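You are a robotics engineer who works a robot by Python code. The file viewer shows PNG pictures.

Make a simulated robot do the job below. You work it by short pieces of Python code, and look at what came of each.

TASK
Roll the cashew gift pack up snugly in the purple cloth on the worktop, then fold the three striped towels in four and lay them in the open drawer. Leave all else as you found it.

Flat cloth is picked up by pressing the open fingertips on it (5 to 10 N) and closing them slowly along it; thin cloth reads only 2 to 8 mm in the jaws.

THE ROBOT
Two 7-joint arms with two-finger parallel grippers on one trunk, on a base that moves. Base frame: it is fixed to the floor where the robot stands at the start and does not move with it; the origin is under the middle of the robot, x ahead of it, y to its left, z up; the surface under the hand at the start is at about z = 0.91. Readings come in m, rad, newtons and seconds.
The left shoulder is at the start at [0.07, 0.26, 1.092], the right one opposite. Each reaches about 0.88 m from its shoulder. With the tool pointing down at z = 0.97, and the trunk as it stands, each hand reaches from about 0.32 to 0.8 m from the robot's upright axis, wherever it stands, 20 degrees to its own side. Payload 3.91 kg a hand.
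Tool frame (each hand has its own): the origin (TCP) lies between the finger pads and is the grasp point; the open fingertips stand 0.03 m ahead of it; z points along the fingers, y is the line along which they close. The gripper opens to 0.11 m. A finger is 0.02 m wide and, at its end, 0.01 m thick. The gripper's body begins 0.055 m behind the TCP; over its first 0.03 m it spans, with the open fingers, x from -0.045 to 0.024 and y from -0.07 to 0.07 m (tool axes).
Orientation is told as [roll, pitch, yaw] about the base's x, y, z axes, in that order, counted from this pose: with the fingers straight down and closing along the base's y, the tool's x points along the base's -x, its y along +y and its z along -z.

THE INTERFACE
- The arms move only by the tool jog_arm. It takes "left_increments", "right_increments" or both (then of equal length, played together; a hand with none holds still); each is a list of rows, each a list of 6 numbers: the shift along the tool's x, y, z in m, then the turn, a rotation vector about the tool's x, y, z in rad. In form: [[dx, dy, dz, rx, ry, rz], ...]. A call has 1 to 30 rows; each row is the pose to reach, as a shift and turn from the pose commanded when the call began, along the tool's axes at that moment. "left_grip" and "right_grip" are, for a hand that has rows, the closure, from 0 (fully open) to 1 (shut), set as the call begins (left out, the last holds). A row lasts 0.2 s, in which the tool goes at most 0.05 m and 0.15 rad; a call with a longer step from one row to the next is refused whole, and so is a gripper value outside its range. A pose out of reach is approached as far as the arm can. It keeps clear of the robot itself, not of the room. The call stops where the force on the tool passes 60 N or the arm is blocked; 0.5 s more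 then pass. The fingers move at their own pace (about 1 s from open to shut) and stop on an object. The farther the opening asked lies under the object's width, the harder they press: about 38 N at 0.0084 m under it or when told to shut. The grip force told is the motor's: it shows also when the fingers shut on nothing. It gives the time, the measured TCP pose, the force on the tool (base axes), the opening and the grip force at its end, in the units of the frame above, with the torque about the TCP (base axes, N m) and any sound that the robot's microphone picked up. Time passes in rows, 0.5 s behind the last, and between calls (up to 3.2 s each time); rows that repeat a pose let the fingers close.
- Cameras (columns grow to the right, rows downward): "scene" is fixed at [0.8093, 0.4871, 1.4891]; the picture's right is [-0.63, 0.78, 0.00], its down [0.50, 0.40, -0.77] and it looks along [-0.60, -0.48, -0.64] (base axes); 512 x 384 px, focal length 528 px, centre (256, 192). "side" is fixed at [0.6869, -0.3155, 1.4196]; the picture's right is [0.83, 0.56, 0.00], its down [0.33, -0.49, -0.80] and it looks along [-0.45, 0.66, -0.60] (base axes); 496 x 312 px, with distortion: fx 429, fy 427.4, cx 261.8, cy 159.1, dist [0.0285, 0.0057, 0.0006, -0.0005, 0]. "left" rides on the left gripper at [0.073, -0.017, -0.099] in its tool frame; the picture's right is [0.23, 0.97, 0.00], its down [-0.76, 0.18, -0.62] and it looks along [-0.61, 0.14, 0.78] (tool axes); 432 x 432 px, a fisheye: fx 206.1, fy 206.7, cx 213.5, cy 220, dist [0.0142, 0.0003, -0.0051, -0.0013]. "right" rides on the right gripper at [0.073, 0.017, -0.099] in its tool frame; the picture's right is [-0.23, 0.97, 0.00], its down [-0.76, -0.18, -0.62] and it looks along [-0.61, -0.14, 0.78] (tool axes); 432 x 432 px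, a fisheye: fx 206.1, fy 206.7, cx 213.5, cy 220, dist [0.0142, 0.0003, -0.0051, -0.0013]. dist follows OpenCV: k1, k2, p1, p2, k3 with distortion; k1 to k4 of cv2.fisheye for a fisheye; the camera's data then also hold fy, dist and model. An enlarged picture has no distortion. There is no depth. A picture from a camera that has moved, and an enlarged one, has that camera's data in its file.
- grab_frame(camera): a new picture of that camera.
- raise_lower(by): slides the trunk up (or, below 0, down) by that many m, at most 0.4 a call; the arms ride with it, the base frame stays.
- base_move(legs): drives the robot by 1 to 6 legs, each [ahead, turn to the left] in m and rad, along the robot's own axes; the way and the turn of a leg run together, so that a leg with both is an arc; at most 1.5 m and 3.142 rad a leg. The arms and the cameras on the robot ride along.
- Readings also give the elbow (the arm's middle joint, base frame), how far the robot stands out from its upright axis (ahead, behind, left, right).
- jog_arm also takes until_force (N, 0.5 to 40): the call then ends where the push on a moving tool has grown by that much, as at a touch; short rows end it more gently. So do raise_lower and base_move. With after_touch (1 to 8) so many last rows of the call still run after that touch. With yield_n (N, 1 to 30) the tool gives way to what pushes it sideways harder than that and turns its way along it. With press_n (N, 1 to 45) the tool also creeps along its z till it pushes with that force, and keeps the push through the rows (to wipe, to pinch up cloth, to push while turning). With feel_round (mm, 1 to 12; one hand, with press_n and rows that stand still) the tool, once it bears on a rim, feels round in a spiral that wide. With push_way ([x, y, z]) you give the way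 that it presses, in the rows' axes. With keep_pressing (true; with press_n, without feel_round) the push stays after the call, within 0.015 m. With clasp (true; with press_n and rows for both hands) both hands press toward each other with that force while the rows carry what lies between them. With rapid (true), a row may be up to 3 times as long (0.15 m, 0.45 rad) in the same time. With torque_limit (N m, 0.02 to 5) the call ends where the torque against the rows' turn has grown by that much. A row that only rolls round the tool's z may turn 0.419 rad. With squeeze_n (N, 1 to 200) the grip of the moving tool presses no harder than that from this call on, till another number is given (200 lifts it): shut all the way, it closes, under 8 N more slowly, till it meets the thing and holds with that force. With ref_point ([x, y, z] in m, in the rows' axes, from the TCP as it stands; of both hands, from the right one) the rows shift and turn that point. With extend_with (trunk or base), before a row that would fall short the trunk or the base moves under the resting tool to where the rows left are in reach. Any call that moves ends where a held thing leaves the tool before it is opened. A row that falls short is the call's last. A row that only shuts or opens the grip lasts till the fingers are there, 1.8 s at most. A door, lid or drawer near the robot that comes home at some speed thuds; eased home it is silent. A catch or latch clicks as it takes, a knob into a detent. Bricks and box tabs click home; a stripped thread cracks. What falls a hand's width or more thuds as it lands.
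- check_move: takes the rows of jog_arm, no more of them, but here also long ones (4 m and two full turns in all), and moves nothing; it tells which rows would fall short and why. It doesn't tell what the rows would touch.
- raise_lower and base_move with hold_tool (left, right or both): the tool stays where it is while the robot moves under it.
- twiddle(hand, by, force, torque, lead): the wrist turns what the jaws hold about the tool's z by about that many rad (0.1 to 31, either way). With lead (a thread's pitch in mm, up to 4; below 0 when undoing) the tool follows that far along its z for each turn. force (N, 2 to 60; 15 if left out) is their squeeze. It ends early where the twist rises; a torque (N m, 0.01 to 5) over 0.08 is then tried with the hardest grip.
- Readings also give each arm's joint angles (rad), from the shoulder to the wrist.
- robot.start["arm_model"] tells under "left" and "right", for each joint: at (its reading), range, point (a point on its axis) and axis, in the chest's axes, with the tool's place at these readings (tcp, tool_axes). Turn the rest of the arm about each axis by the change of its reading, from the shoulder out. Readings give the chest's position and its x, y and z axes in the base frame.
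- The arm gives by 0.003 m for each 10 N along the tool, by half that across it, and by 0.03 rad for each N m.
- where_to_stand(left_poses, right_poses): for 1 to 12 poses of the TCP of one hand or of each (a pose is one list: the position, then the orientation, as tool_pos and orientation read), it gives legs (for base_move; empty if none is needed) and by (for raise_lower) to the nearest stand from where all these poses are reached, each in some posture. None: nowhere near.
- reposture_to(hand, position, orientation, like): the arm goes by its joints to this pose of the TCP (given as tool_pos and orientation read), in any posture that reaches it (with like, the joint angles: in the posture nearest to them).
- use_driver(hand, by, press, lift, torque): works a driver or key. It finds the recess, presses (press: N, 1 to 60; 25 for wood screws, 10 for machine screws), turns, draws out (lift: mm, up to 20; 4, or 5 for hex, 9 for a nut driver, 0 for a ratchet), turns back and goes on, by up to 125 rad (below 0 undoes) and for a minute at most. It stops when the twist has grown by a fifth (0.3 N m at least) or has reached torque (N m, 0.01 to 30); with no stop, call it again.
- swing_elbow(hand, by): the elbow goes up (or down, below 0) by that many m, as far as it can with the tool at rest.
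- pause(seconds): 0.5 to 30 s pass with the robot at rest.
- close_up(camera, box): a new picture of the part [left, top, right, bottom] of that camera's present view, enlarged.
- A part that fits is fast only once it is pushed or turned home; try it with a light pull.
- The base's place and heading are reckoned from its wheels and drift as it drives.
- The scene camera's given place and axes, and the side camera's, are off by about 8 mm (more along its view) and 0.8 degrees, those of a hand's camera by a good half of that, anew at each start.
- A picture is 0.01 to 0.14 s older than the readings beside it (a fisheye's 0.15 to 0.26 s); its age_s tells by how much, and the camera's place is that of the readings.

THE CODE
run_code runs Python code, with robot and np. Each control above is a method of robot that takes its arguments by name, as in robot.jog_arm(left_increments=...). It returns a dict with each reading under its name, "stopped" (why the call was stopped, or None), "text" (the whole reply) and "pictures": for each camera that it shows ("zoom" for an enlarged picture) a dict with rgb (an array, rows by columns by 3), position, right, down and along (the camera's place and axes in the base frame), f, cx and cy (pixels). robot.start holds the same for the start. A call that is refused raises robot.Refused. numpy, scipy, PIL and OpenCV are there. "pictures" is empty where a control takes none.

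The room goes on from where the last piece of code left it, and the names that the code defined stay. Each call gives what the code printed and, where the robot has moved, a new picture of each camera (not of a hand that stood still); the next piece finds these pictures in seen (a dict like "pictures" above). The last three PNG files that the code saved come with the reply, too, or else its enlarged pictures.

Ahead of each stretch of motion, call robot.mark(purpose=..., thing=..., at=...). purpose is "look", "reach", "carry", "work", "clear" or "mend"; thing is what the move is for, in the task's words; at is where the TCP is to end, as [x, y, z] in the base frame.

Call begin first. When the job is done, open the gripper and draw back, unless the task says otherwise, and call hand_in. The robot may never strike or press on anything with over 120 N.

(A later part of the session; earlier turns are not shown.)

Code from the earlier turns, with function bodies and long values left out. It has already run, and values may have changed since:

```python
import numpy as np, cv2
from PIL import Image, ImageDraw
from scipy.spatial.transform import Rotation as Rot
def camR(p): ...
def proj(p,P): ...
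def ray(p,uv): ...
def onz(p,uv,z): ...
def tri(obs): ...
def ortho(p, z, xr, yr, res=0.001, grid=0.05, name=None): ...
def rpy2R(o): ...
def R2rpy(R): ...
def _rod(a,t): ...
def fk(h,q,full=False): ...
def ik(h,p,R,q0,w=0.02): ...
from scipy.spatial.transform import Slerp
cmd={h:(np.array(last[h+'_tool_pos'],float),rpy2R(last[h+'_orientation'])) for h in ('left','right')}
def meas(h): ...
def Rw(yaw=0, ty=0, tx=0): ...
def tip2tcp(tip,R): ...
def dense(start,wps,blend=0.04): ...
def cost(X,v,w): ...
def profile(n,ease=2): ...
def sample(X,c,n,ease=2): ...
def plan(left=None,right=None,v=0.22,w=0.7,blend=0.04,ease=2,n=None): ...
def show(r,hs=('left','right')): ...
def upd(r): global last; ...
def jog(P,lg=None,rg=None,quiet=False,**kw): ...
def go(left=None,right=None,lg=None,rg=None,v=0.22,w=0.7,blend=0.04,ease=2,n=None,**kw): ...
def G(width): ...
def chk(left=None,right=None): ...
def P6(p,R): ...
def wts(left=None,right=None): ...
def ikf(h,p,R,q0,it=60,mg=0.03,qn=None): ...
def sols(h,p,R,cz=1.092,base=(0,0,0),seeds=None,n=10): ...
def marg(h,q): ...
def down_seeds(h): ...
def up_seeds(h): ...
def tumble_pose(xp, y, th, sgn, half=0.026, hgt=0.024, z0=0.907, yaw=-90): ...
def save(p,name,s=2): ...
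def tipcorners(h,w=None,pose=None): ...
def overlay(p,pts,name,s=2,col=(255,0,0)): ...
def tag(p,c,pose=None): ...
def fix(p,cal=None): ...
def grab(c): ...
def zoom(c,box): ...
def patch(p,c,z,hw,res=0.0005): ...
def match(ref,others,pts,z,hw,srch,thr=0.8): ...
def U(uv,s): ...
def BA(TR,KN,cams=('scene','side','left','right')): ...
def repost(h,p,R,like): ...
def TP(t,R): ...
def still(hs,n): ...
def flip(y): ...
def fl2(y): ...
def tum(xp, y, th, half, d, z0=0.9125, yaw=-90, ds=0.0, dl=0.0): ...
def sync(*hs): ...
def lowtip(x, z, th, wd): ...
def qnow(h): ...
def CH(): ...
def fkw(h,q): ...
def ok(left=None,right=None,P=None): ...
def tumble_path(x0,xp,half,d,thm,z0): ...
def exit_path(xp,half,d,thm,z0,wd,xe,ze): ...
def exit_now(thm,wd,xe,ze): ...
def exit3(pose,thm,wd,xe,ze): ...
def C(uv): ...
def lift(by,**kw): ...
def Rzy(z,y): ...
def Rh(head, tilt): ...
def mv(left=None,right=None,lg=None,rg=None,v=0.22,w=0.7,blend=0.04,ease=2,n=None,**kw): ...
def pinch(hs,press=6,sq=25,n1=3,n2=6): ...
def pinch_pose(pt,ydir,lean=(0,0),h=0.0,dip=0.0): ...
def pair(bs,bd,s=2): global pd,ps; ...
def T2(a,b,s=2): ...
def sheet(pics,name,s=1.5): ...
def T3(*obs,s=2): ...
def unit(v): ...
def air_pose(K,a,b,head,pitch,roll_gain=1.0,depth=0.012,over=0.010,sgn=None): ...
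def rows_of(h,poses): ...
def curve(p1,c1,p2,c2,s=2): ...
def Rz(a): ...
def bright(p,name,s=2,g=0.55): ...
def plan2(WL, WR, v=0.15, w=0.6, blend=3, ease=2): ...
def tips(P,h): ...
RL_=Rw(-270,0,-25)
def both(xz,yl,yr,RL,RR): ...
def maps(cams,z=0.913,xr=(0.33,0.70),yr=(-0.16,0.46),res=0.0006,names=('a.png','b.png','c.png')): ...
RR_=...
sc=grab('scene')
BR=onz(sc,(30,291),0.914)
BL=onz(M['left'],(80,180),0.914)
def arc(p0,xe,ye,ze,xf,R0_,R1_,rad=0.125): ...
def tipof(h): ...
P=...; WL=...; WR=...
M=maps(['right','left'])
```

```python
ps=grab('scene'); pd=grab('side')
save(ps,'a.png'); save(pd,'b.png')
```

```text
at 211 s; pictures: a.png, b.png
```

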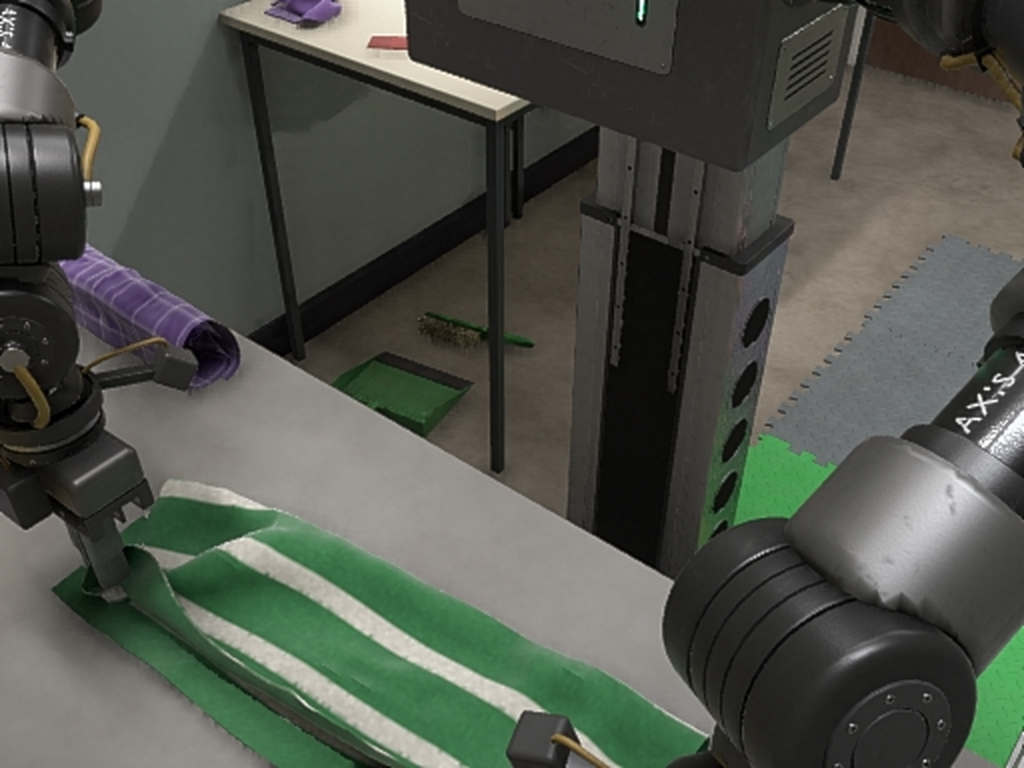

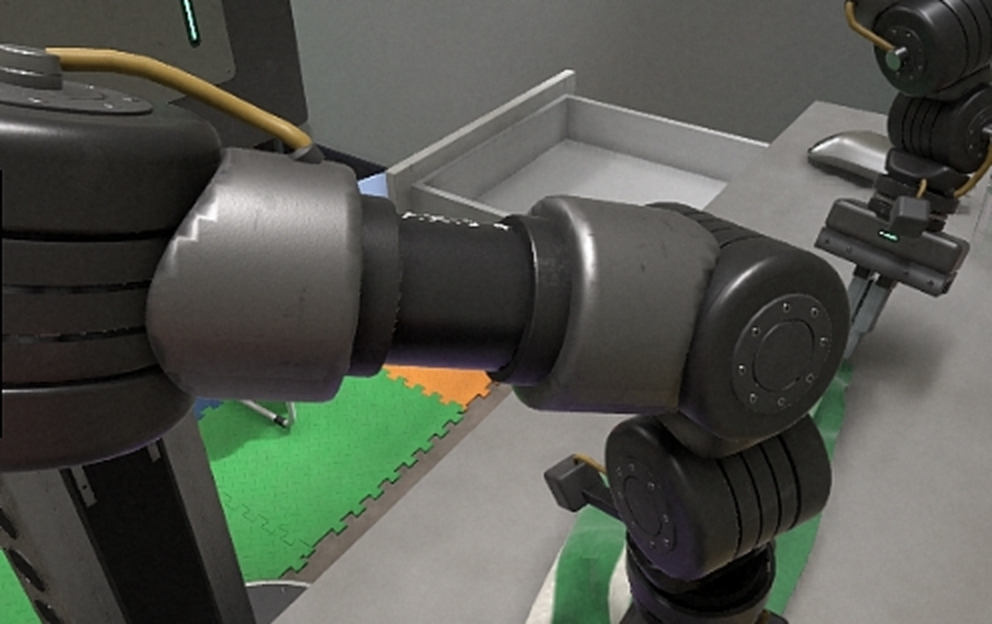

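```python
pl=grab('left'); pr=grab('right')
save(pl,'a.png'); save(pr,'b.png')
z=zoom('scene',[0,220,220,384]); save(z,'c.png',s=1.6)
print(z['rgb'].shape)
print(cmd)
```

```text
(384, 512, 3)
{'left': (array([0.5803, 0.3813, 0.9517]), array([[-0.0868, -0.9924, -0.0872],
       [-0.9208,  0.1133, -0.3732],
       [ 0.3802,  0.0479, -0.9237]])), 'right': (array([ 0.6054, -0.0341,  0.952 ]), array([[-1.    ,  0.    ,  0.    ],
       [ 0.    ,  0.9986,  0.0523],
       [ 0.    ,  0.0523, -0.9986]]))}
at 211 s; pictures: a.png, b.png, c.png
```

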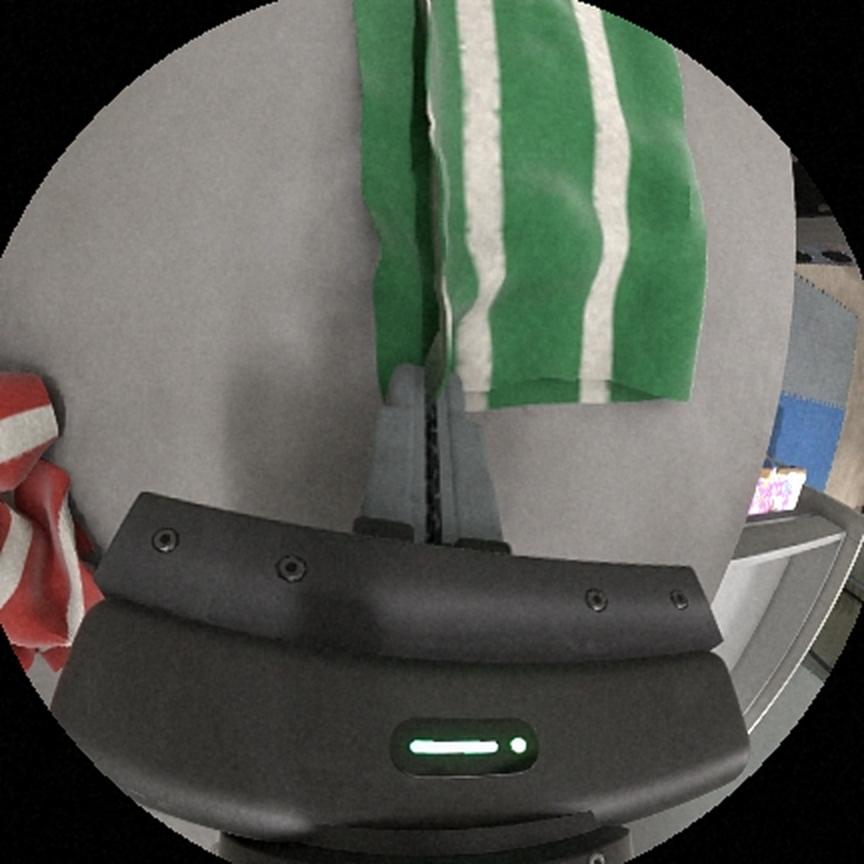

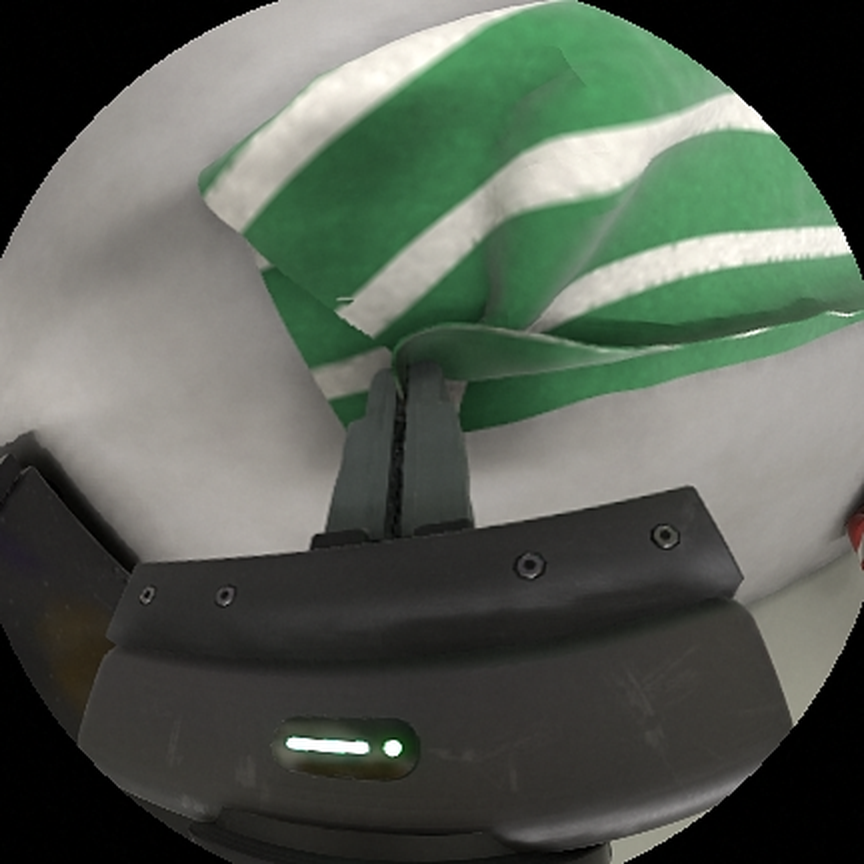

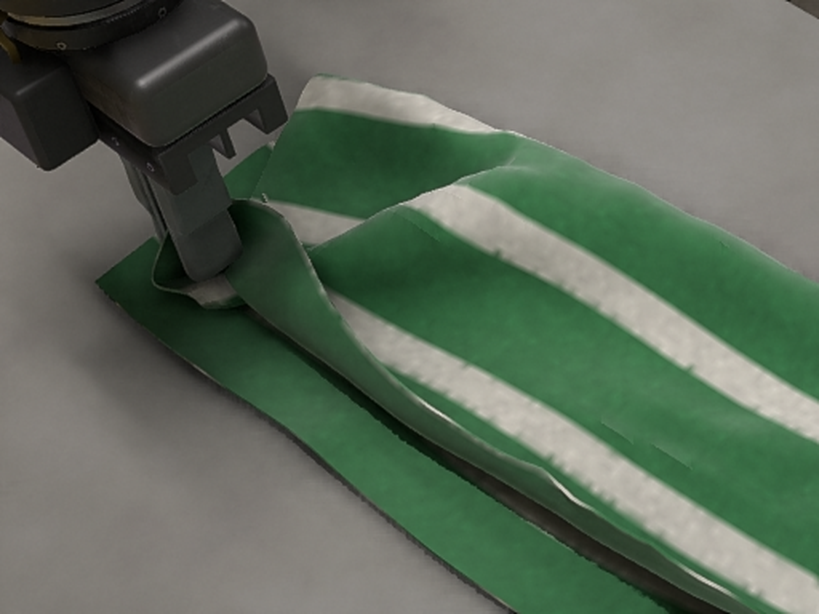

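```python
robot.mark(purpose='work',thing='green striped towel',at=[0.596,0.387,0.949])
mv(left=[TP([0.594,0.376,0.921],cmd['left'][1])],right=[TP([0.620,-0.046,0.921],cmd['right'][1])],v=0.05)
z=zoom('scene',[0,220,220,384]); save(z,'a.png',s=1.6)
save(grab('left'),'b.png'); save(grab('right'),'c.png')
```

```text
left [0.5959 0.3855 0.9481] [ 3.4 22.5 84.6] F [0.2, -3.6, 0.7] w 0.0019 g 37.9 q [1.658, 0.653, -2.269, 1.082, -0.881, 0.73, -2.674]
right [ 0.6209 -0.046   0.9512] [3.2 0.  0.2] F [-0.8, 3.8, 1.2] w 0.0019 g 38.2 q [1.573, -0.052, -1.976, 0.923, -1.192, 0.271, 2.595]
t 212.7 stopped None
at 213 s; pictures: scene, right, left, side, a.png, b.png, c.png
```

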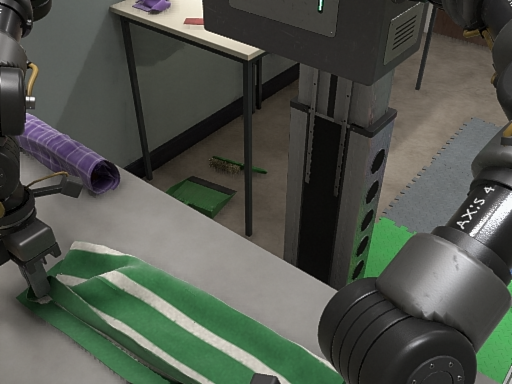

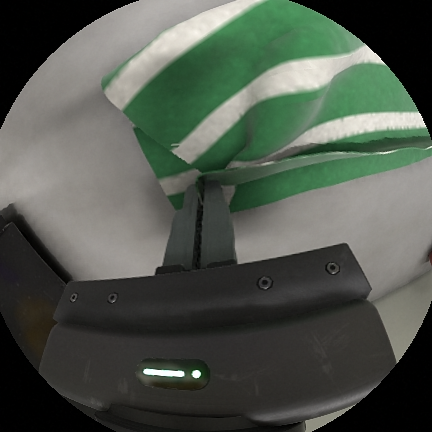

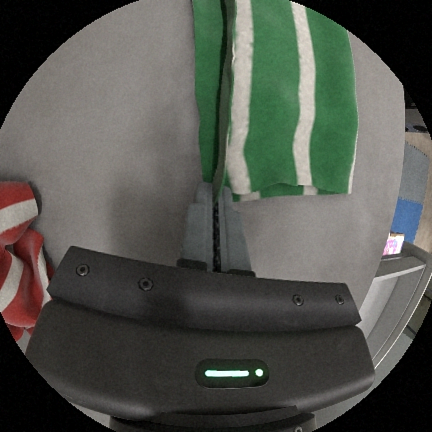

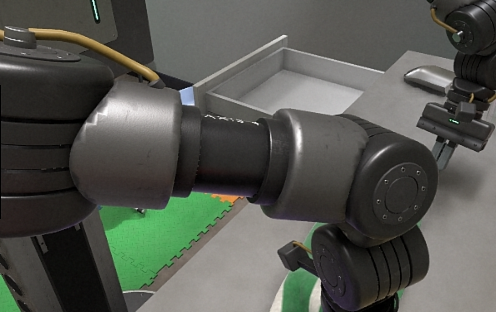

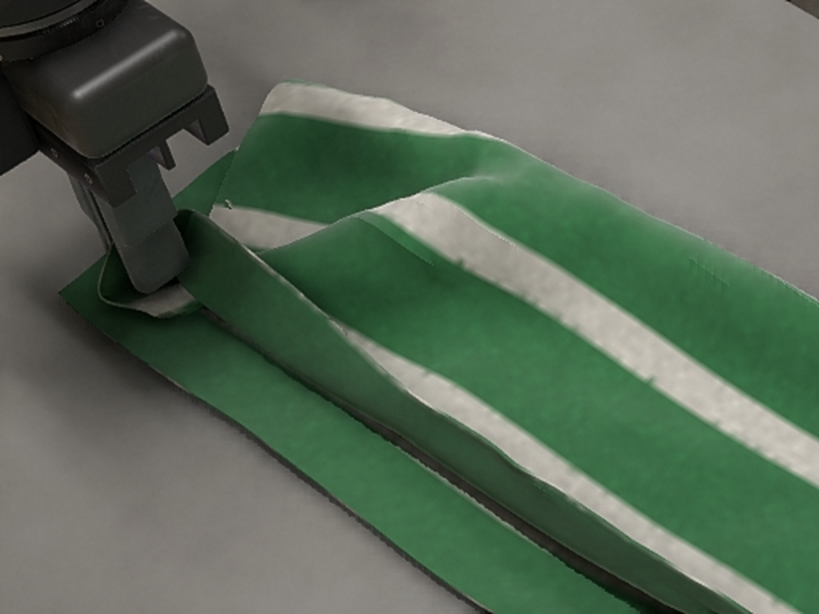

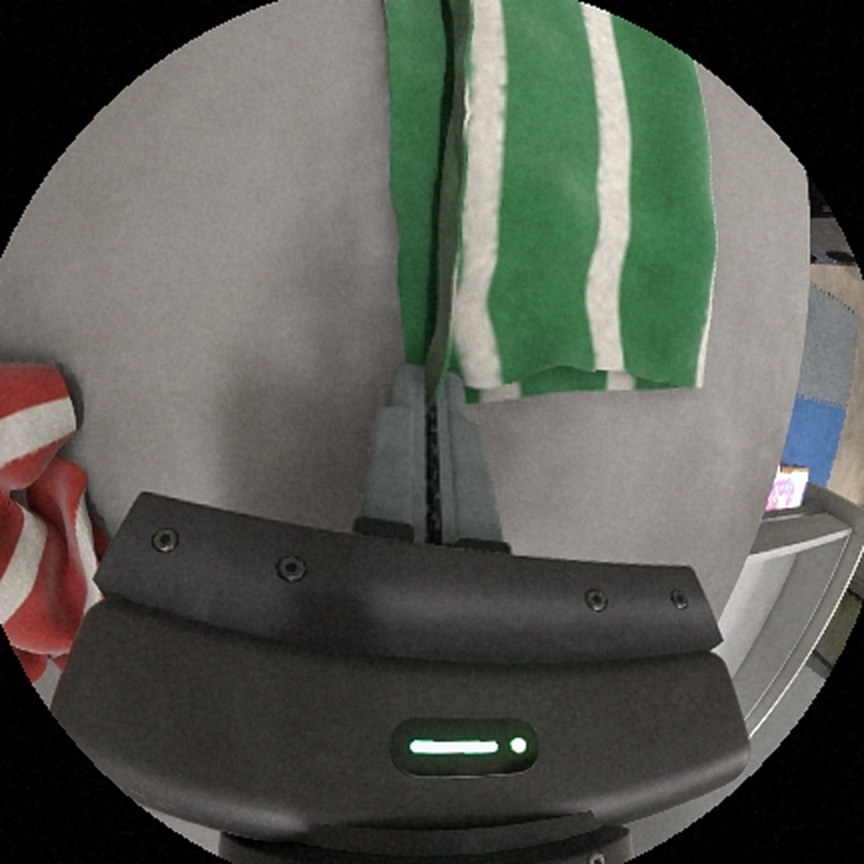

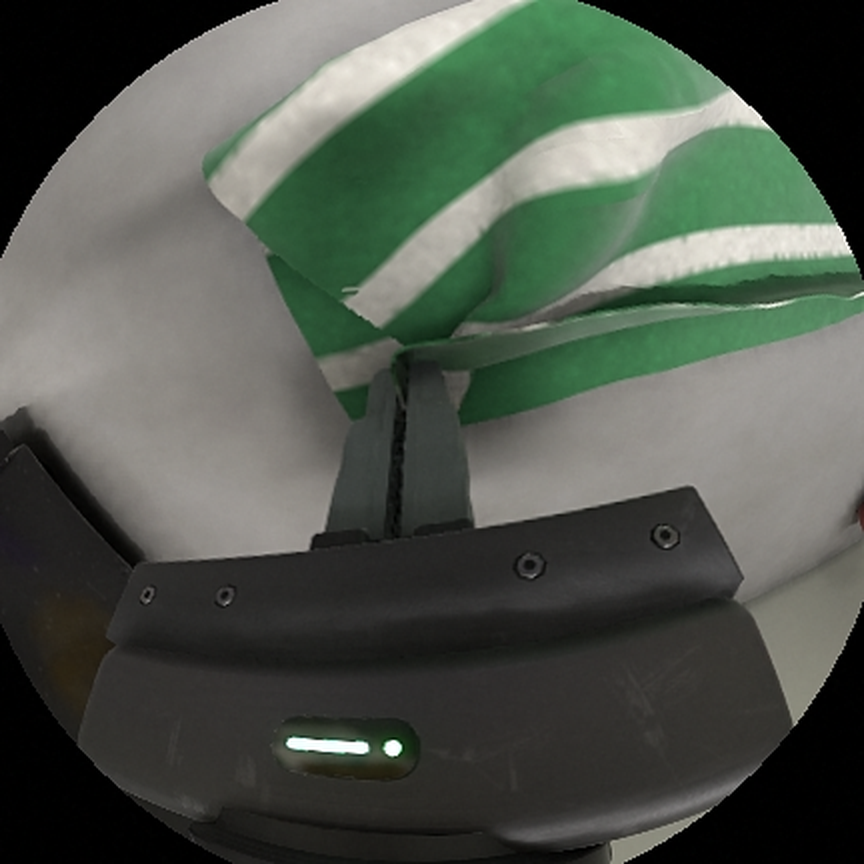

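```python
robot.mark(purpose='clear',thing='green striped towel',at=[0.61,0.40,1.0])
RL=cmd['left'][1]; RR=cmd['right'][1]
mv(left=[TP([0.600,0.378,0.923],RL)],right=[TP([0.624,-0.046,0.924],RR)],lg=G(0.03),rg=G(0.03),v=0.012,ease=0,n=4)
z=zoom('scene',[0,220,220,384]); save(z,'a.png',s=1.6)
```

```text
left [0.602  0.3884 0.9506] [ 3.4 22.5 84.6] F [0.6, -0.2, 0.6] w 0.0299 g 0.0 q [1.658, 0.635, -2.285, 1.04, -0.883, 0.763, -2.688]
right [ 0.6244 -0.0471  0.9534] [3.2 0.  0.2] F [-0.4, -0.1, 0.1] w 0.0299 g 0.1 q [1.576, -0.059, -1.981, 0.902, -1.196, 0.284, 2.581]
t 213.8 stopped None
at 214 s; pictures: scene, right, left, side, a.png
```

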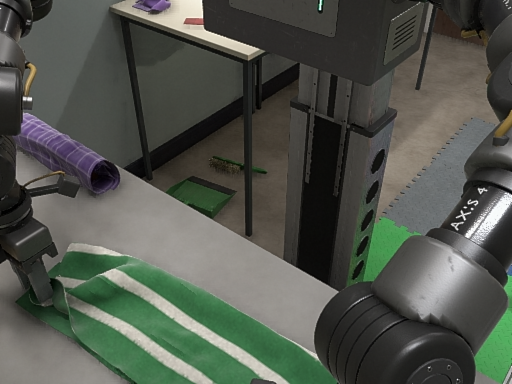

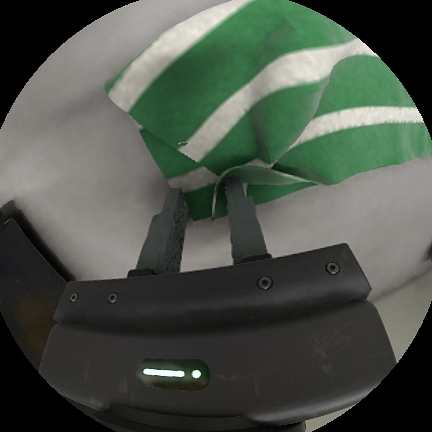

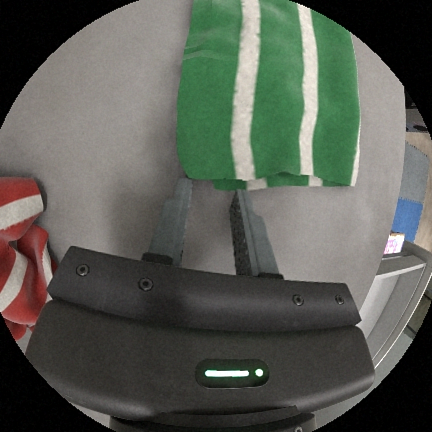

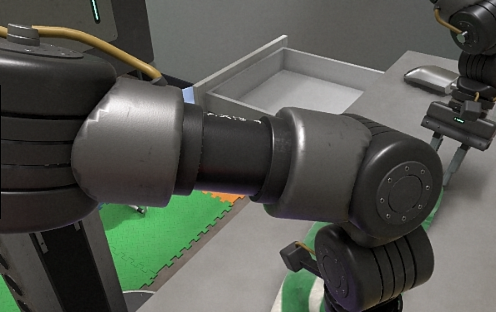

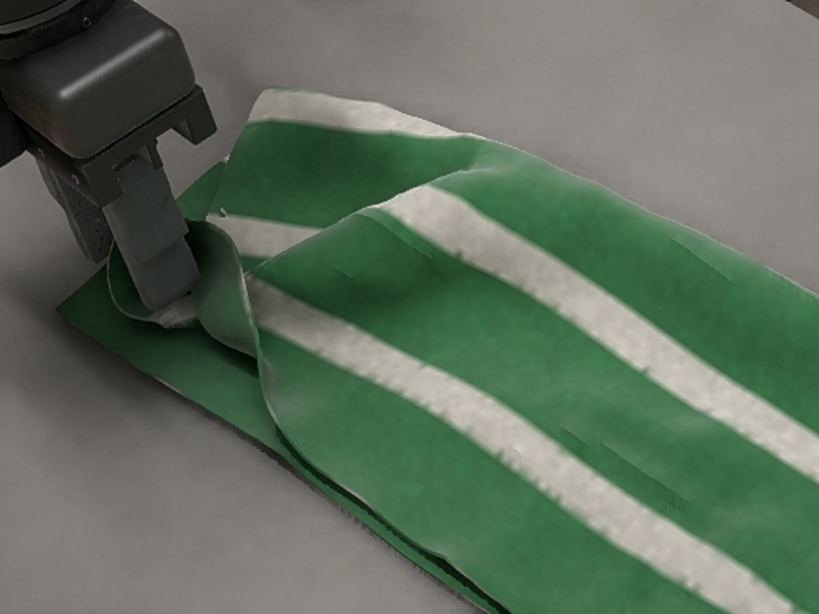

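```python
robot.mark(purpose='clear',thing='green striped towel',at=[0.60,-0.06,1.04])
WL=[TP([0.602,0.385,0.97],RL),TP([0.56,0.33,1.05],Rw(-225,0,-8))]
WR=[TP([0.626,-0.048,0.985],RR),TP([0.61,-0.06,1.02],Rw(-325,0,3))]
mv(left=WL,right=WR,v=0.15)
z=zoom('scene',[0,220,220,384]); save(z,'a.png',s=1.6)
save(grab('left'),'b.png'); save(grab('right'),'c.png')
```

```text
left [0.5602 0.3337 1.0797] [  5.9   5.3 135.2] F [0.4, 0.4, 0.3] w 0.0299 g 0.1 q [1.932, 0.726, -2.042, 1.592, -1.236, 0.36, -1.492]
right [ 0.6106 -0.0618  1.0503] [ 2.5 -1.6 35. ] F [-0.2, -0.1, 0.0] w 0.0299 g 0.0 q [1.798, 0.028, -1.998, 1.161, -1.22, 0.398, 2.119]
t 216.7 stopped None
at 217 s; pictures: scene, right, left, side, a.png, b.png, c.png
```

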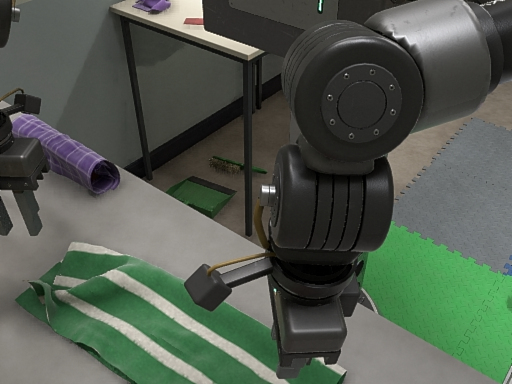

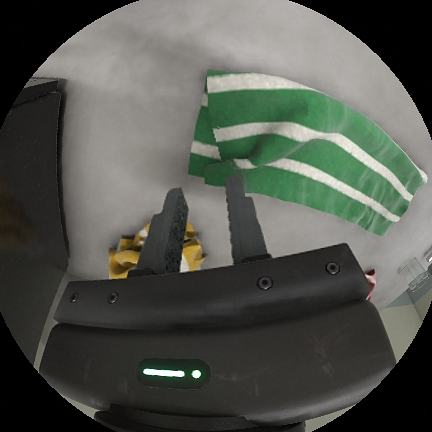

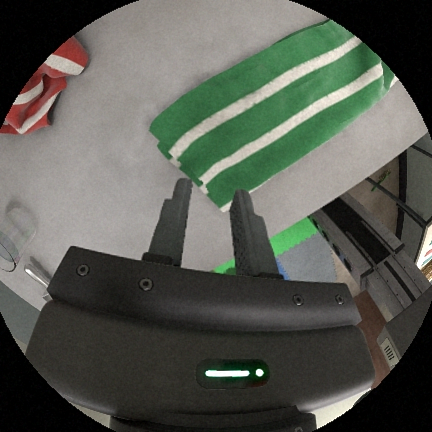

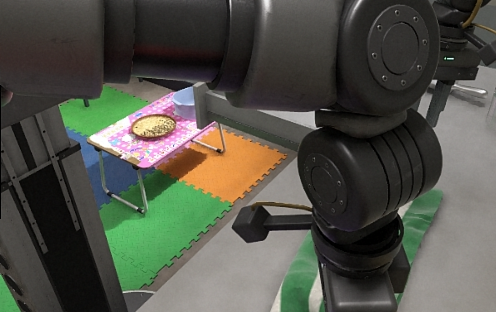

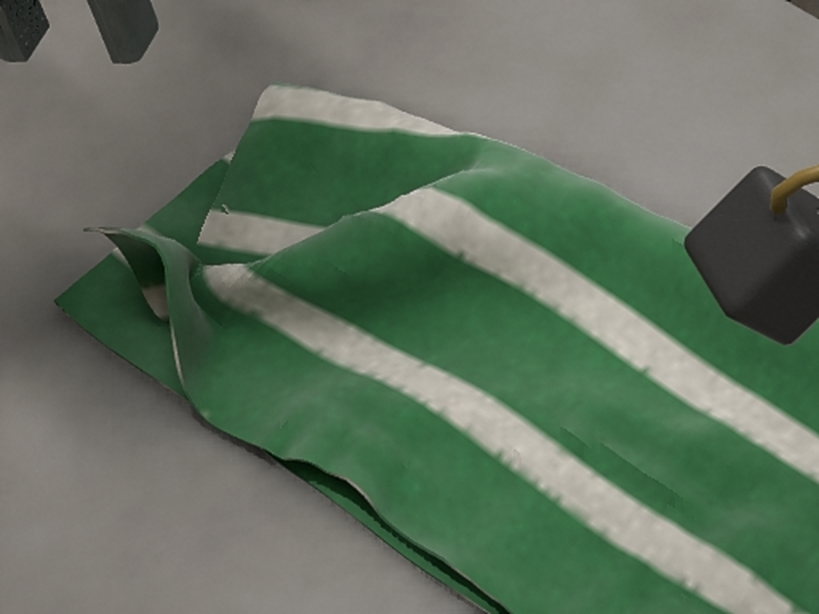

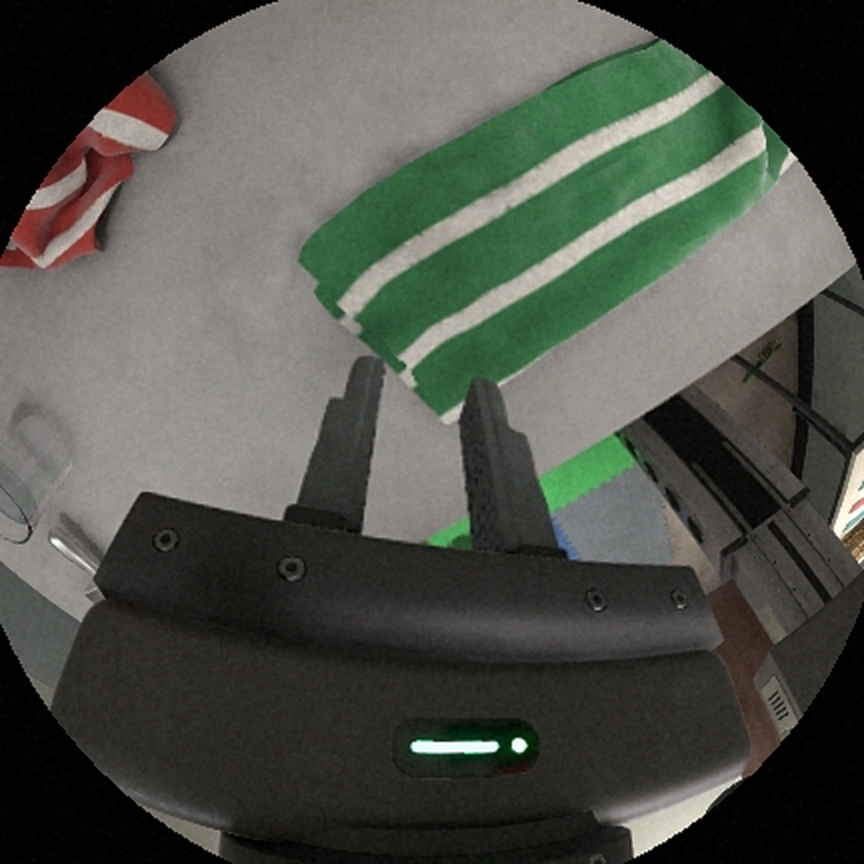

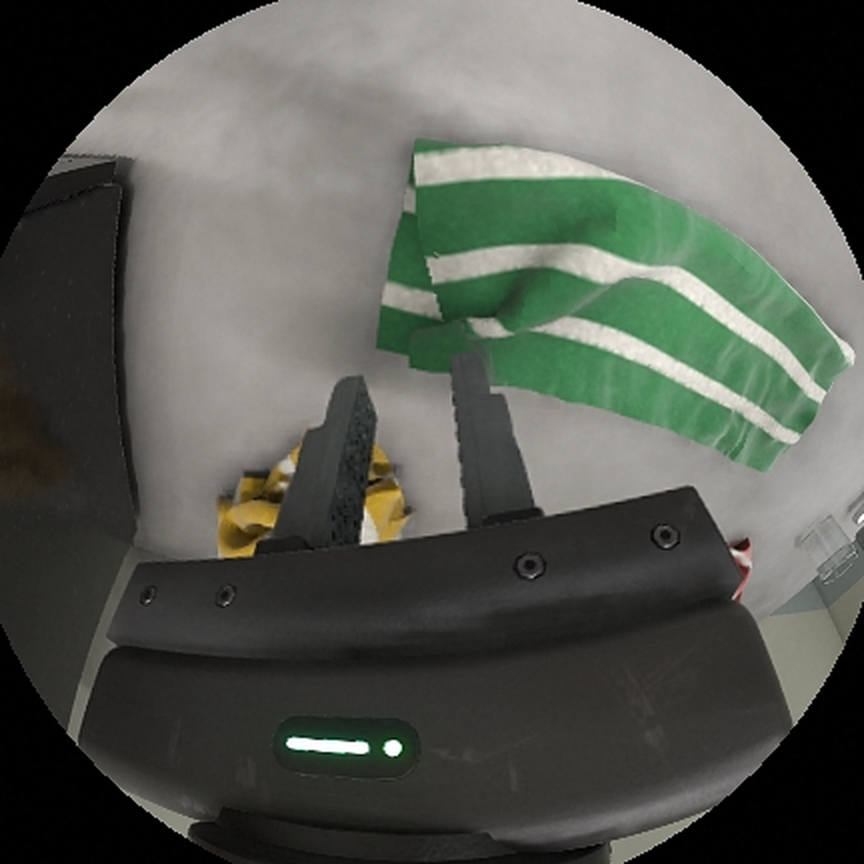

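```python
z1=zoom('scene',[0,250,110,340]); z2=zoom('right',[170,110,290,230])
save(z1,'a.png'); save(z2,'b.png')
pl=grab('left'); pr=grab('right'); ps=grab('scene')
A=[ortho(p,0.915,(0.40,0.68),(-0.12,0.44),0.0006,0.05) for p in (pl,pr,ps)]
Image.fromarray(np.vstack(A)).save('c.png')
```

```text
at 217 s; pictures: a.png, b.png, c.png
```

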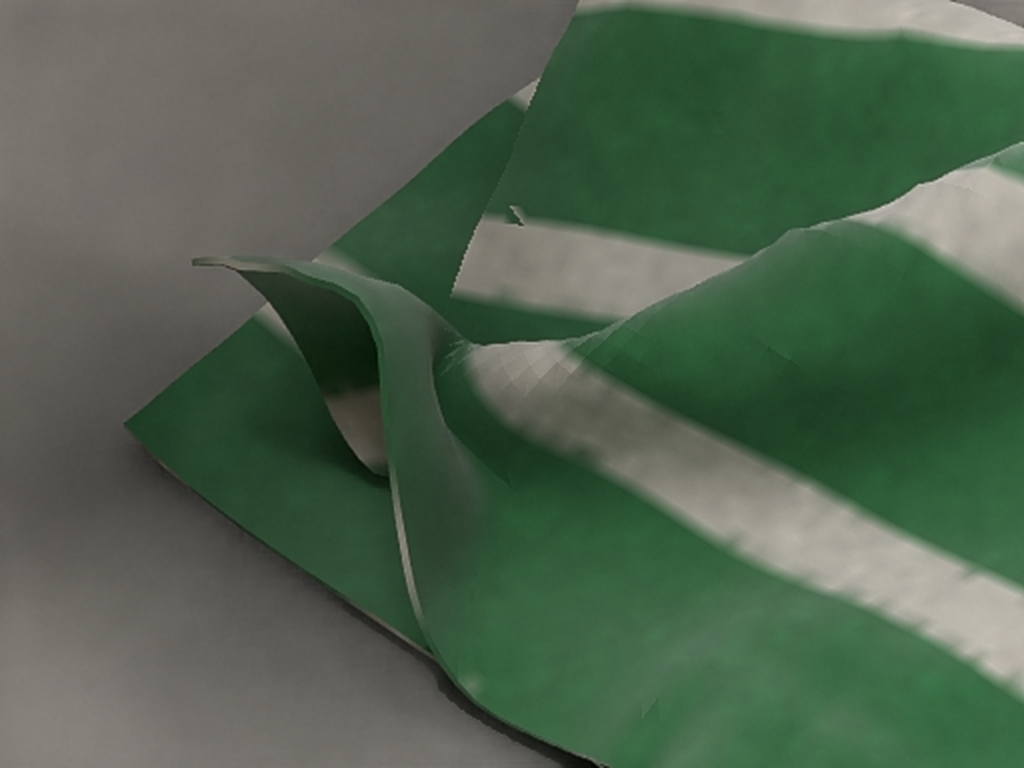

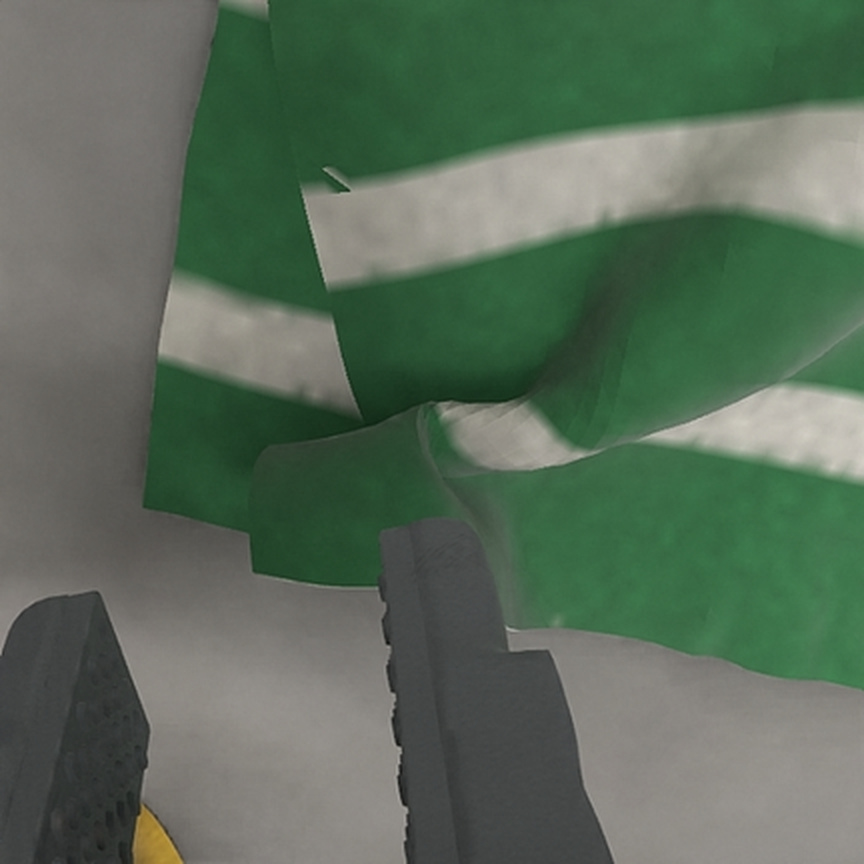

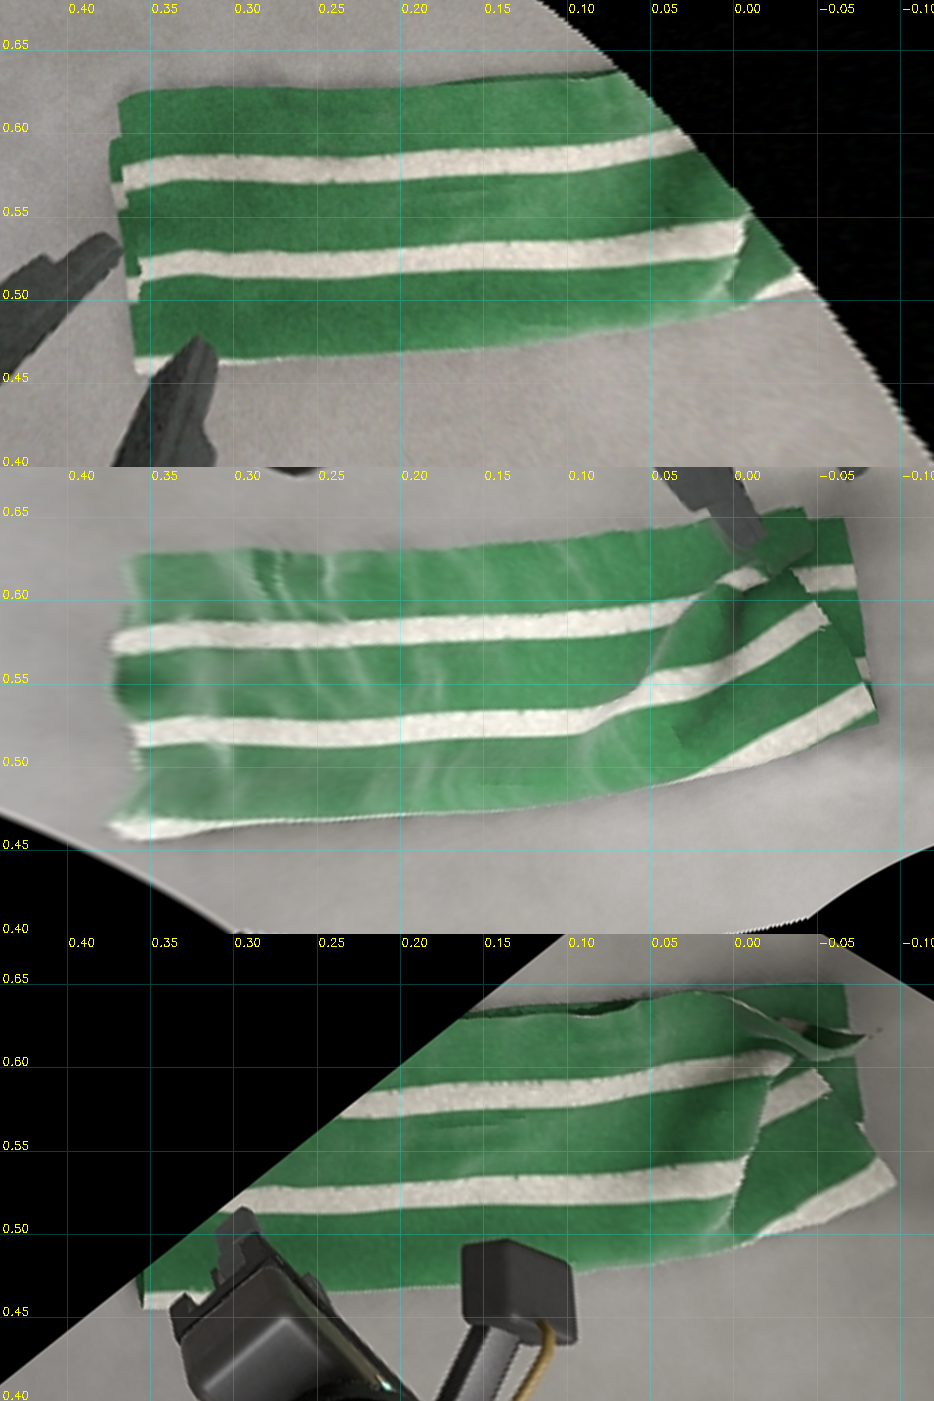

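```python
def reach(h,W,verbose=True):
    r=robot.check_move(**{h+'_increments':rows_of(h,W)})
    t=r['text']; print(t[:420]); return 'every row is in reach' in t
pre=[TP([0.552,0.15,0.915],Rw(-180)),TP([0.552,0.15,1.2],Rw(-180))]
for y in (0.64,0.83):
    print('lane x at y',y)
    reach('left',pre+[TP([0.40,0.45,1.2],Rw(-135)),TP([0.30,y,1.17],Rw(-90,-20)),TP([0.31,y,1.0],Rw(-90,-20)),TP([0.22,y,0.92],Rw(-90,-20)),TP([0.15,y,0.84],Rw(-90,-15)),TP([0.10,y,0.77],Rw(-90,-10))])
for x,yaw in ((0.01,-180),(0.01,0),(0.26,0)):
    print('lane y at x',x,yaw)
    reach('left',pre+[TP([0.40,0.45,1.2],Rw((yaw-180)/2)),TP([x,0.8,1.17],Rw(yaw,0,20)),TP([x,0.87,1.0],Rw(yaw,0,20)),TP([x,0.78,0.92],Rw(yaw,0,20)),TP([x,0.70,0.84],Rw(yaw,0,15)),TP([x,0.65,0.77],Rw(yaw,0,10))])
```

```text
lane x at y 0.64
left hand would fall short: row 4, 5, 6, 7, 8 (row 4: joint 3, 5 at its end (1 is at the shoulder); short by 0.198 m and 0.785 rad; another posture of the arm reaches the last pose; with extend_with the robot looks for a place from which the rows are in reach)
lane x at y 0.83
left hand would fall short: row 4, 5, 6, 7, 8 (row 4: joint 3, 5 at its end (1 is at the shoulder); short by 0.373 m and 0.82 rad; another posture of the arm reaches the last pose; with extend_with the robot looks for a place from which the rows are in reach)
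lane y at x 0.01 -180
left hand would fall short: row 4, 5, 6, 7, 8 (row 4: joint 3, 5 at its end (1 is at the shoulder); short by 0.496 m and 0.349 rad; another posture of the arm reaches the last pose; with extend_with the robot looks for a place from which the rows are in reach)
lane y at x 0.01 0
left hand would fall short: row 4, 5, 6, 7, 8 (row 4: joint 3, 5 at its end (1 is at the shoulder); short by 0.496 m and 1.606 rad; another posture of the arm reaches the last pose; with extend_with the robot looks for a place from which the rows are in reach)
lane y at x 0.26 0
left hand would fall short: row 4, 5, 6, 7, 8 (row 4: joint 3, 5 at its end (1 is at the shoulder); short by 0.346 m and 1.571 rad; another posture of the arm reaches the last pose; with extend_with the robot looks for a place from which the rows are in reach)
at 217 s; pictures: scene, side
```

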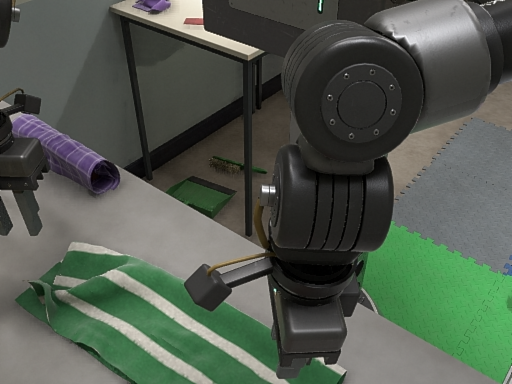

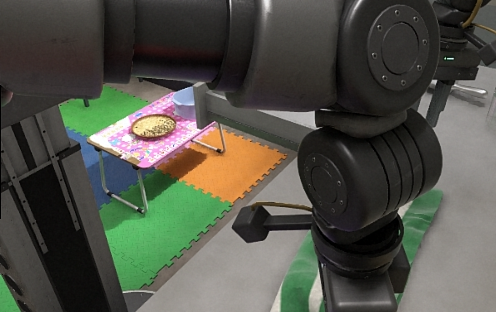

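```python
def fam(h,P,cz=1.292,n=30):
    S=sols(h,P[0],P[1],cz=cz,n=n)
    S=sorted(S,key=lambda q:(q[1]>1.57,q[0]))
    for q in S:
        _,_,pts,_=fk(h,q,True)
        print('   ',q.round(2),'m',marg(h,q).round(2),'elbow',(pts[3]+[0,0,cz]).round(2))
for nm,P in [('lifted',TP([0.55,0.15,1.16],Rw(-180))),('mid',TP([0.36,0.50,1.13],Rw(-135))),('above',TP([0.28,0.66,1.06],Rw(-90))),('far above',TP([0.30,0.83,1.02],Rw(-90))),('end',TP([0.10,0.64,0.77],Rw(-90))),('far end',TP([0.10,0.83,0.77],Rw(-90))),('third above',TP([0.01,0.85,1.02],Rw(-180,0,15)))]:
    print(nm); fam('left',P,n=24)
```

```text
lifted
    [ 2.07  0.29 -1.87  1.56 -1.44  0.48 -0.34] m 0.03 elbow [0.4  0.34 1.46]
    [ 2.09  0.29 -1.89  1.57 -1.41  0.49 -0.33] m 0.06 elbow [0.4  0.34 1.47]
    [ 2.4   0.1  -2.53  1.68 -0.65  0.73 -0.05] m 0.04 elbow [0.34 0.28 1.55]
mid
    [ 1.96 -0.06  1.5   2.14  1.44  0.38  0.24] m 0.03 elbow [0.42 0.27 1.44]
    [2.73 0.28 2.48 2.17 0.06 0.48 0.1 ] m 0.09 elbow [0.24 0.38 1.61]
    [-0.24  2.03  0.3   2.14 -1.34  0.39 -0.05] m 0.12 elbow [0.14 0.59 1.46]
    [-0.23  2.54 -0.31  2.17 -0.54  0.47  0.03] m 0.03 elbow [0.17 0.48 1.58]
    [-0.2   2.11  0.17  2.15 -1.22  0.41 -0.04] m 0.24 elbow [0.14 0.58 1.48]
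above
    [2.06 0.44 1.71 1.85 1.1  0.32 0.8 ] m 0.36 elbow [0.36 0.45 1.44]
    [2.45 0.54 2.01 1.9  0.47 0.44 0.62] m 0.51 elbow [0.28 0.48 1.52]
    [ 2.86  0.75  2.3   1.91 -0.25  0.46  0.41] m 0.11 elbow [0.16 0.53 1.54]
    [-0.3   2.41 -0.86  1.91 -0.21  0.46  0.42] m 0.16 elbow [0.17 0.53 1.54]
    [ 0.54  1.85 -0.64  1.81 -1.44  0.21  0.1 ] m 0.03 elbow [0.05 0.63 1.38]
    [ 0.54  1.85 -0.64  1.81 -1.44  0.21  0.1 ] m 0.03 elbow [0.05 0.63 1.38]
    [ 0.55  1.85 -0.64  1.81 -1.44  0.21  0.1 ] m 0.03 elbow [0.05 0.63 1.38]
far above
    [1.97 0.97 1.93 0.83 1.18 0.62 1.26] m 0.28 elbow [0.25 0.59 1.36]
    [ 2.52  1.08  2.52  1.1  -0.38  0.85  0.12] m 0.04 elbow [0.19 0.6  1.41]
    [-1.12  2.18 -1.18  0.88  1.09  0.67  1.19] m 0.03 elbow [0.25 0.59 1.37]
    [-1.06  2.19 -1.13  0.94  0.97  0.72  1.09] m 0.09 elbow [0.25 0.59 1.38]
    [-1.04  1.82  0.64  0.61 -1.44  0.41 -0.74] m 0.03 elbow [0.18 0.62 1.33]
    [-0.82  1.85  0.24  0.76 -1.28  0.56 -0.58] m 0.19 elbow [0.17 0.62 1.35]
    [-0.78  2.16 -0.89  1.11  0.28  0.86  0.57] m 0.37 elbow [0.22 0.59 1.41]
    [-0.76  1.86  0.14  0.8  -1.23  0.59 -0.53] m 0.24 elbow [0.17 0.62 1.35]
    [-0.75  1.86  0.12  0.8  -1.22  0.6  -0.53] m 0.25 elbow [0.17 0.62 1.35]
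    [-0.75  1.86  0.1   0.81 -1.21  0.6  -0.52] m 0.26 elbow [0.17 0.62 1.35]
    [-0.75  2.15 -0.85  1.12  0.16  0.86  0.49] m 0.41 elbow [0.21 0.59 1.42]
    [-0.73  1.87  0.07  0.82 -1.19  0.62 -0.5 ] m 0.28 elbow [0.17 0.62 1.36]
end
    [-0.97  0.87  0.72  1.67 -1.23 -0.41 -0.51] m 0.18 elbow [-0.11  0.56  1.14]
    [-0.86  0.78  0.8   1.65 -1.39 -0.5  -0.57] m 0.08 elbow [-0.11  0.54  1.11]
    [-0.86  0.78  0.8   1.65 -1.39 -0.5  -0.57] m 0.08 elbow [-0.11  0.54  1.11]
    [-0.82  0.75  0.83  1.64 -1.44 -0.53 -0.59] m 0.03 elbow [-0.11  0.54  1.1 ]
    [ 0.06  0.12  1.58  1.77 -0.2  -1.9  -2.97] m 0.04 elbow [0.09 0.34 0.92]
    [ 0.13  0.14  1.69  1.76 -0.44 -1.91 -2.85] m 0.1 elbow [0.11 0.34 0.92]
    [ 0.92  0.64  2.19  1.64  1.41 -0.52  0.74] m 0.05 elbow [0.29 0.51 1.1 ]
    [ 0.97  0.67  2.23  1.65  1.35 -0.48  0.72] m 0.11 elbow [0.29 0.51 1.12]
    [ 1.22  0.85  2.42  1.7   1.02 -0.3   0.57] m 0.14 elbow [0.28 0.56 1.19]
    [ 1.42  1.01  2.54  1.74  0.75 -0.2   0.45] m 0.03 elbow [0.25 0.59 1.24]
    [ 2.62  1.45  2.12  1.77 -0.03 -0.09  0.07] m 0.34 elbow [0.09 0.64 1.3 ]
    [-1.12  1.79 -0.61  1.77  0.17 -0.1   0.16] m 0.03 elbow [0.14 0.63 1.3 ]
    [-0.94  1.75 -0.71  1.77  0.09 -0.1   0.12] m 0.21 elbow [0.12 0.64 1.3 ]
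    [ 0.46  1.68 -1.85  1.77 -0.18 -0.1  -0.01] m 0.71 elbow [0.06 0.64 1.3 ]
    [ 0.54  1.68 -1.92  1.77 -0.2  -0.1  -0.02] m 0.65 elbow [0.05 0.64 1.3 ]
    [ 1.41  1.8  -2.54  1.76 -0.45 -0.13 -0.14] m 0.03 elbow [-0.    0.63  1.28]
    [ 2.16  2.27 -2.43  1.67 -1.22 -0.4  -0.5 ] m 0.13 elbow [-0.11  0.56  1.15]
    [ 2.3   2.37 -2.33  1.64 -1.41 -0.51 -0.58] m 0.06 elbow [-0.11  0.54  1.11]
far end
    [-0.48  1.42 -0.63  0.84 -0.53  0.52 -0.42] m 0.68 elbow [0.06 0.63 1.22]
    [-0.2   1.47 -1.11  0.89 -0.3   0.56 -0.21] m 0.95 elbow [0.07 0.63 1.23]
    [-0.18  1.47 -1.13  0.89 -0.3   0.56 -0.2 ] m 0.97 elbow [0.07 0.63 1.23]
    [-0.18  0.88  1.46  0.55 -1.05 -1.27 -2.04] m 0.42 elbow [0.03 0.57 1.08]
    [-0.04  0.73  1.59  0.81 -0.63 -1.53 -2.53] m 0.47 elbow [0.06 0.54 1.03]
    [ 0.07  0.68  1.45  0.89  0.28 -1.58  2.95] m 0.05 elbow [0.09 0.52 1.02]
    [ 0.14  1.19 -0.39  0.06 -1.18  0.2  -1.36] m 0.29 elbow [0.12 0.61 1.15]
    [ 0.15  1.49 -1.58  0.91 -0.17  0.57 -0.09] m 0.99 elbow [0.08 0.63 1.23]
    [ 0.34  1.15  2.53  0.15  1.2  -0.28  1.67] m 0.04 elbow [0.09 0.61 1.15]
    [ 0.34  1.15  2.53  0.15  1.2  -0.27  1.67] m 0.03 elbow [0.09 0.61 1.15]
    [ 0.34  1.15  2.53  0.15  1.2  -0.27  1.67] m 0.03 elbow [0.09 0.61 1.15]
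    [ 0.42  1.09  2.22  0.24  1.2  -0.51  1.74] m 0.26 elbow [0.11 0.61 1.15]
    [ 0.47  1.48 -1.99  0.91 -0.06  0.58  0.  ] m 0.57 elbow [0.09 0.63 1.23]
    [ 0.68  1.47 -2.29  0.91  0.04  0.58  0.09] m 0.27 elbow [0.09 0.63 1.23]
    [ 0.83  1.45 -2.54  0.9   0.16  0.58  0.19] m 0.03 elbow [0.1  0.63 1.23]
    [ 2.66  1.72  2.54  0.83 -0.56  0.51 -0.44] m 0.03 elbow [0.06 0.63 1.21]
    [ 2.68  1.71  2.49  0.85 -0.51  0.52 -0.4 ] m 0.08 elbow [0.06 0.63 1.22]
    [ 2.68  1.71  2.48  0.85 -0.51  0.52 -0.4 ] m 0.08 elbow [0.06 0.63 1.22]
    [ 2.94  2.01 -2.48  0.23 -1.2  -0.49 -1.63] m 0.03 elbow [0.06 0.61 1.15]
third above
    [ 1.82  1.17  1.45  1.36  1.33 -0.1  -0.97] m 0.13 elbow [0.19 0.62 1.33]
    [ 2.82  1.06  1.33  1.51  0.57  0.28 -1.38] m 0.15 elbow [0.11 0.6  1.45]
    [ 2.94  1.04  1.33  1.52  0.45  0.3  -1.44] m 0.03 elbow [0.1  0.6  1.45]
    [-1.12  1.99 -1.73  1.39  1.21 -0.   -1.03] m 0.03 elbow [0.18 0.62 1.35]
    [-1.05  1.99 -1.74  1.4   1.16  0.03 -1.05] m 0.1 elbow [0.18 0.62 1.36]
    [-0.89  2.01 -1.77  1.43  1.05  0.09 -1.11] m 0.26 elbow [0.17 0.62 1.38]
    [-0.69  2.03 -1.79  1.46  0.9   0.17 -1.2 ] m 0.46 elbow [0.15 0.61 1.41]
    [-0.23  2.09 -1.81  1.52  0.48  0.3  -1.43] m 0.47 elbow [0.1  0.6  1.45]
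    [ 0.81  2.2  -1.68  1.49 -0.69  0.24 -2.07] m 0.37 elbow [-0.08  0.58  1.43]
    [ 0.86  2.2  -1.67  1.48 -0.75  0.23 -2.1 ] m 0.36 elbow [-0.08  0.58  1.42]
    [ 1.03  2.21 -1.64  1.45 -0.93  0.16 -2.2 ] m 0.36 elbow [-0.1   0.58  1.39]
    [ 1.27  2.21 -1.58  1.41 -1.16  0.03 -2.32] m 0.31 elbow [-0.12  0.58  1.35]
    [ 1.35  2.2  -1.56  1.38 -1.24 -0.02 -2.36] m 0.23 elbow [-0.12  0.58  1.34]
    [ 1.55  2.2  -1.51  1.33 -1.42 -0.17 -2.45] m 0.05 elbow [-0.13  0.58  1.3 ]
at 217 s; pictures: none, as the robot has not moved
```

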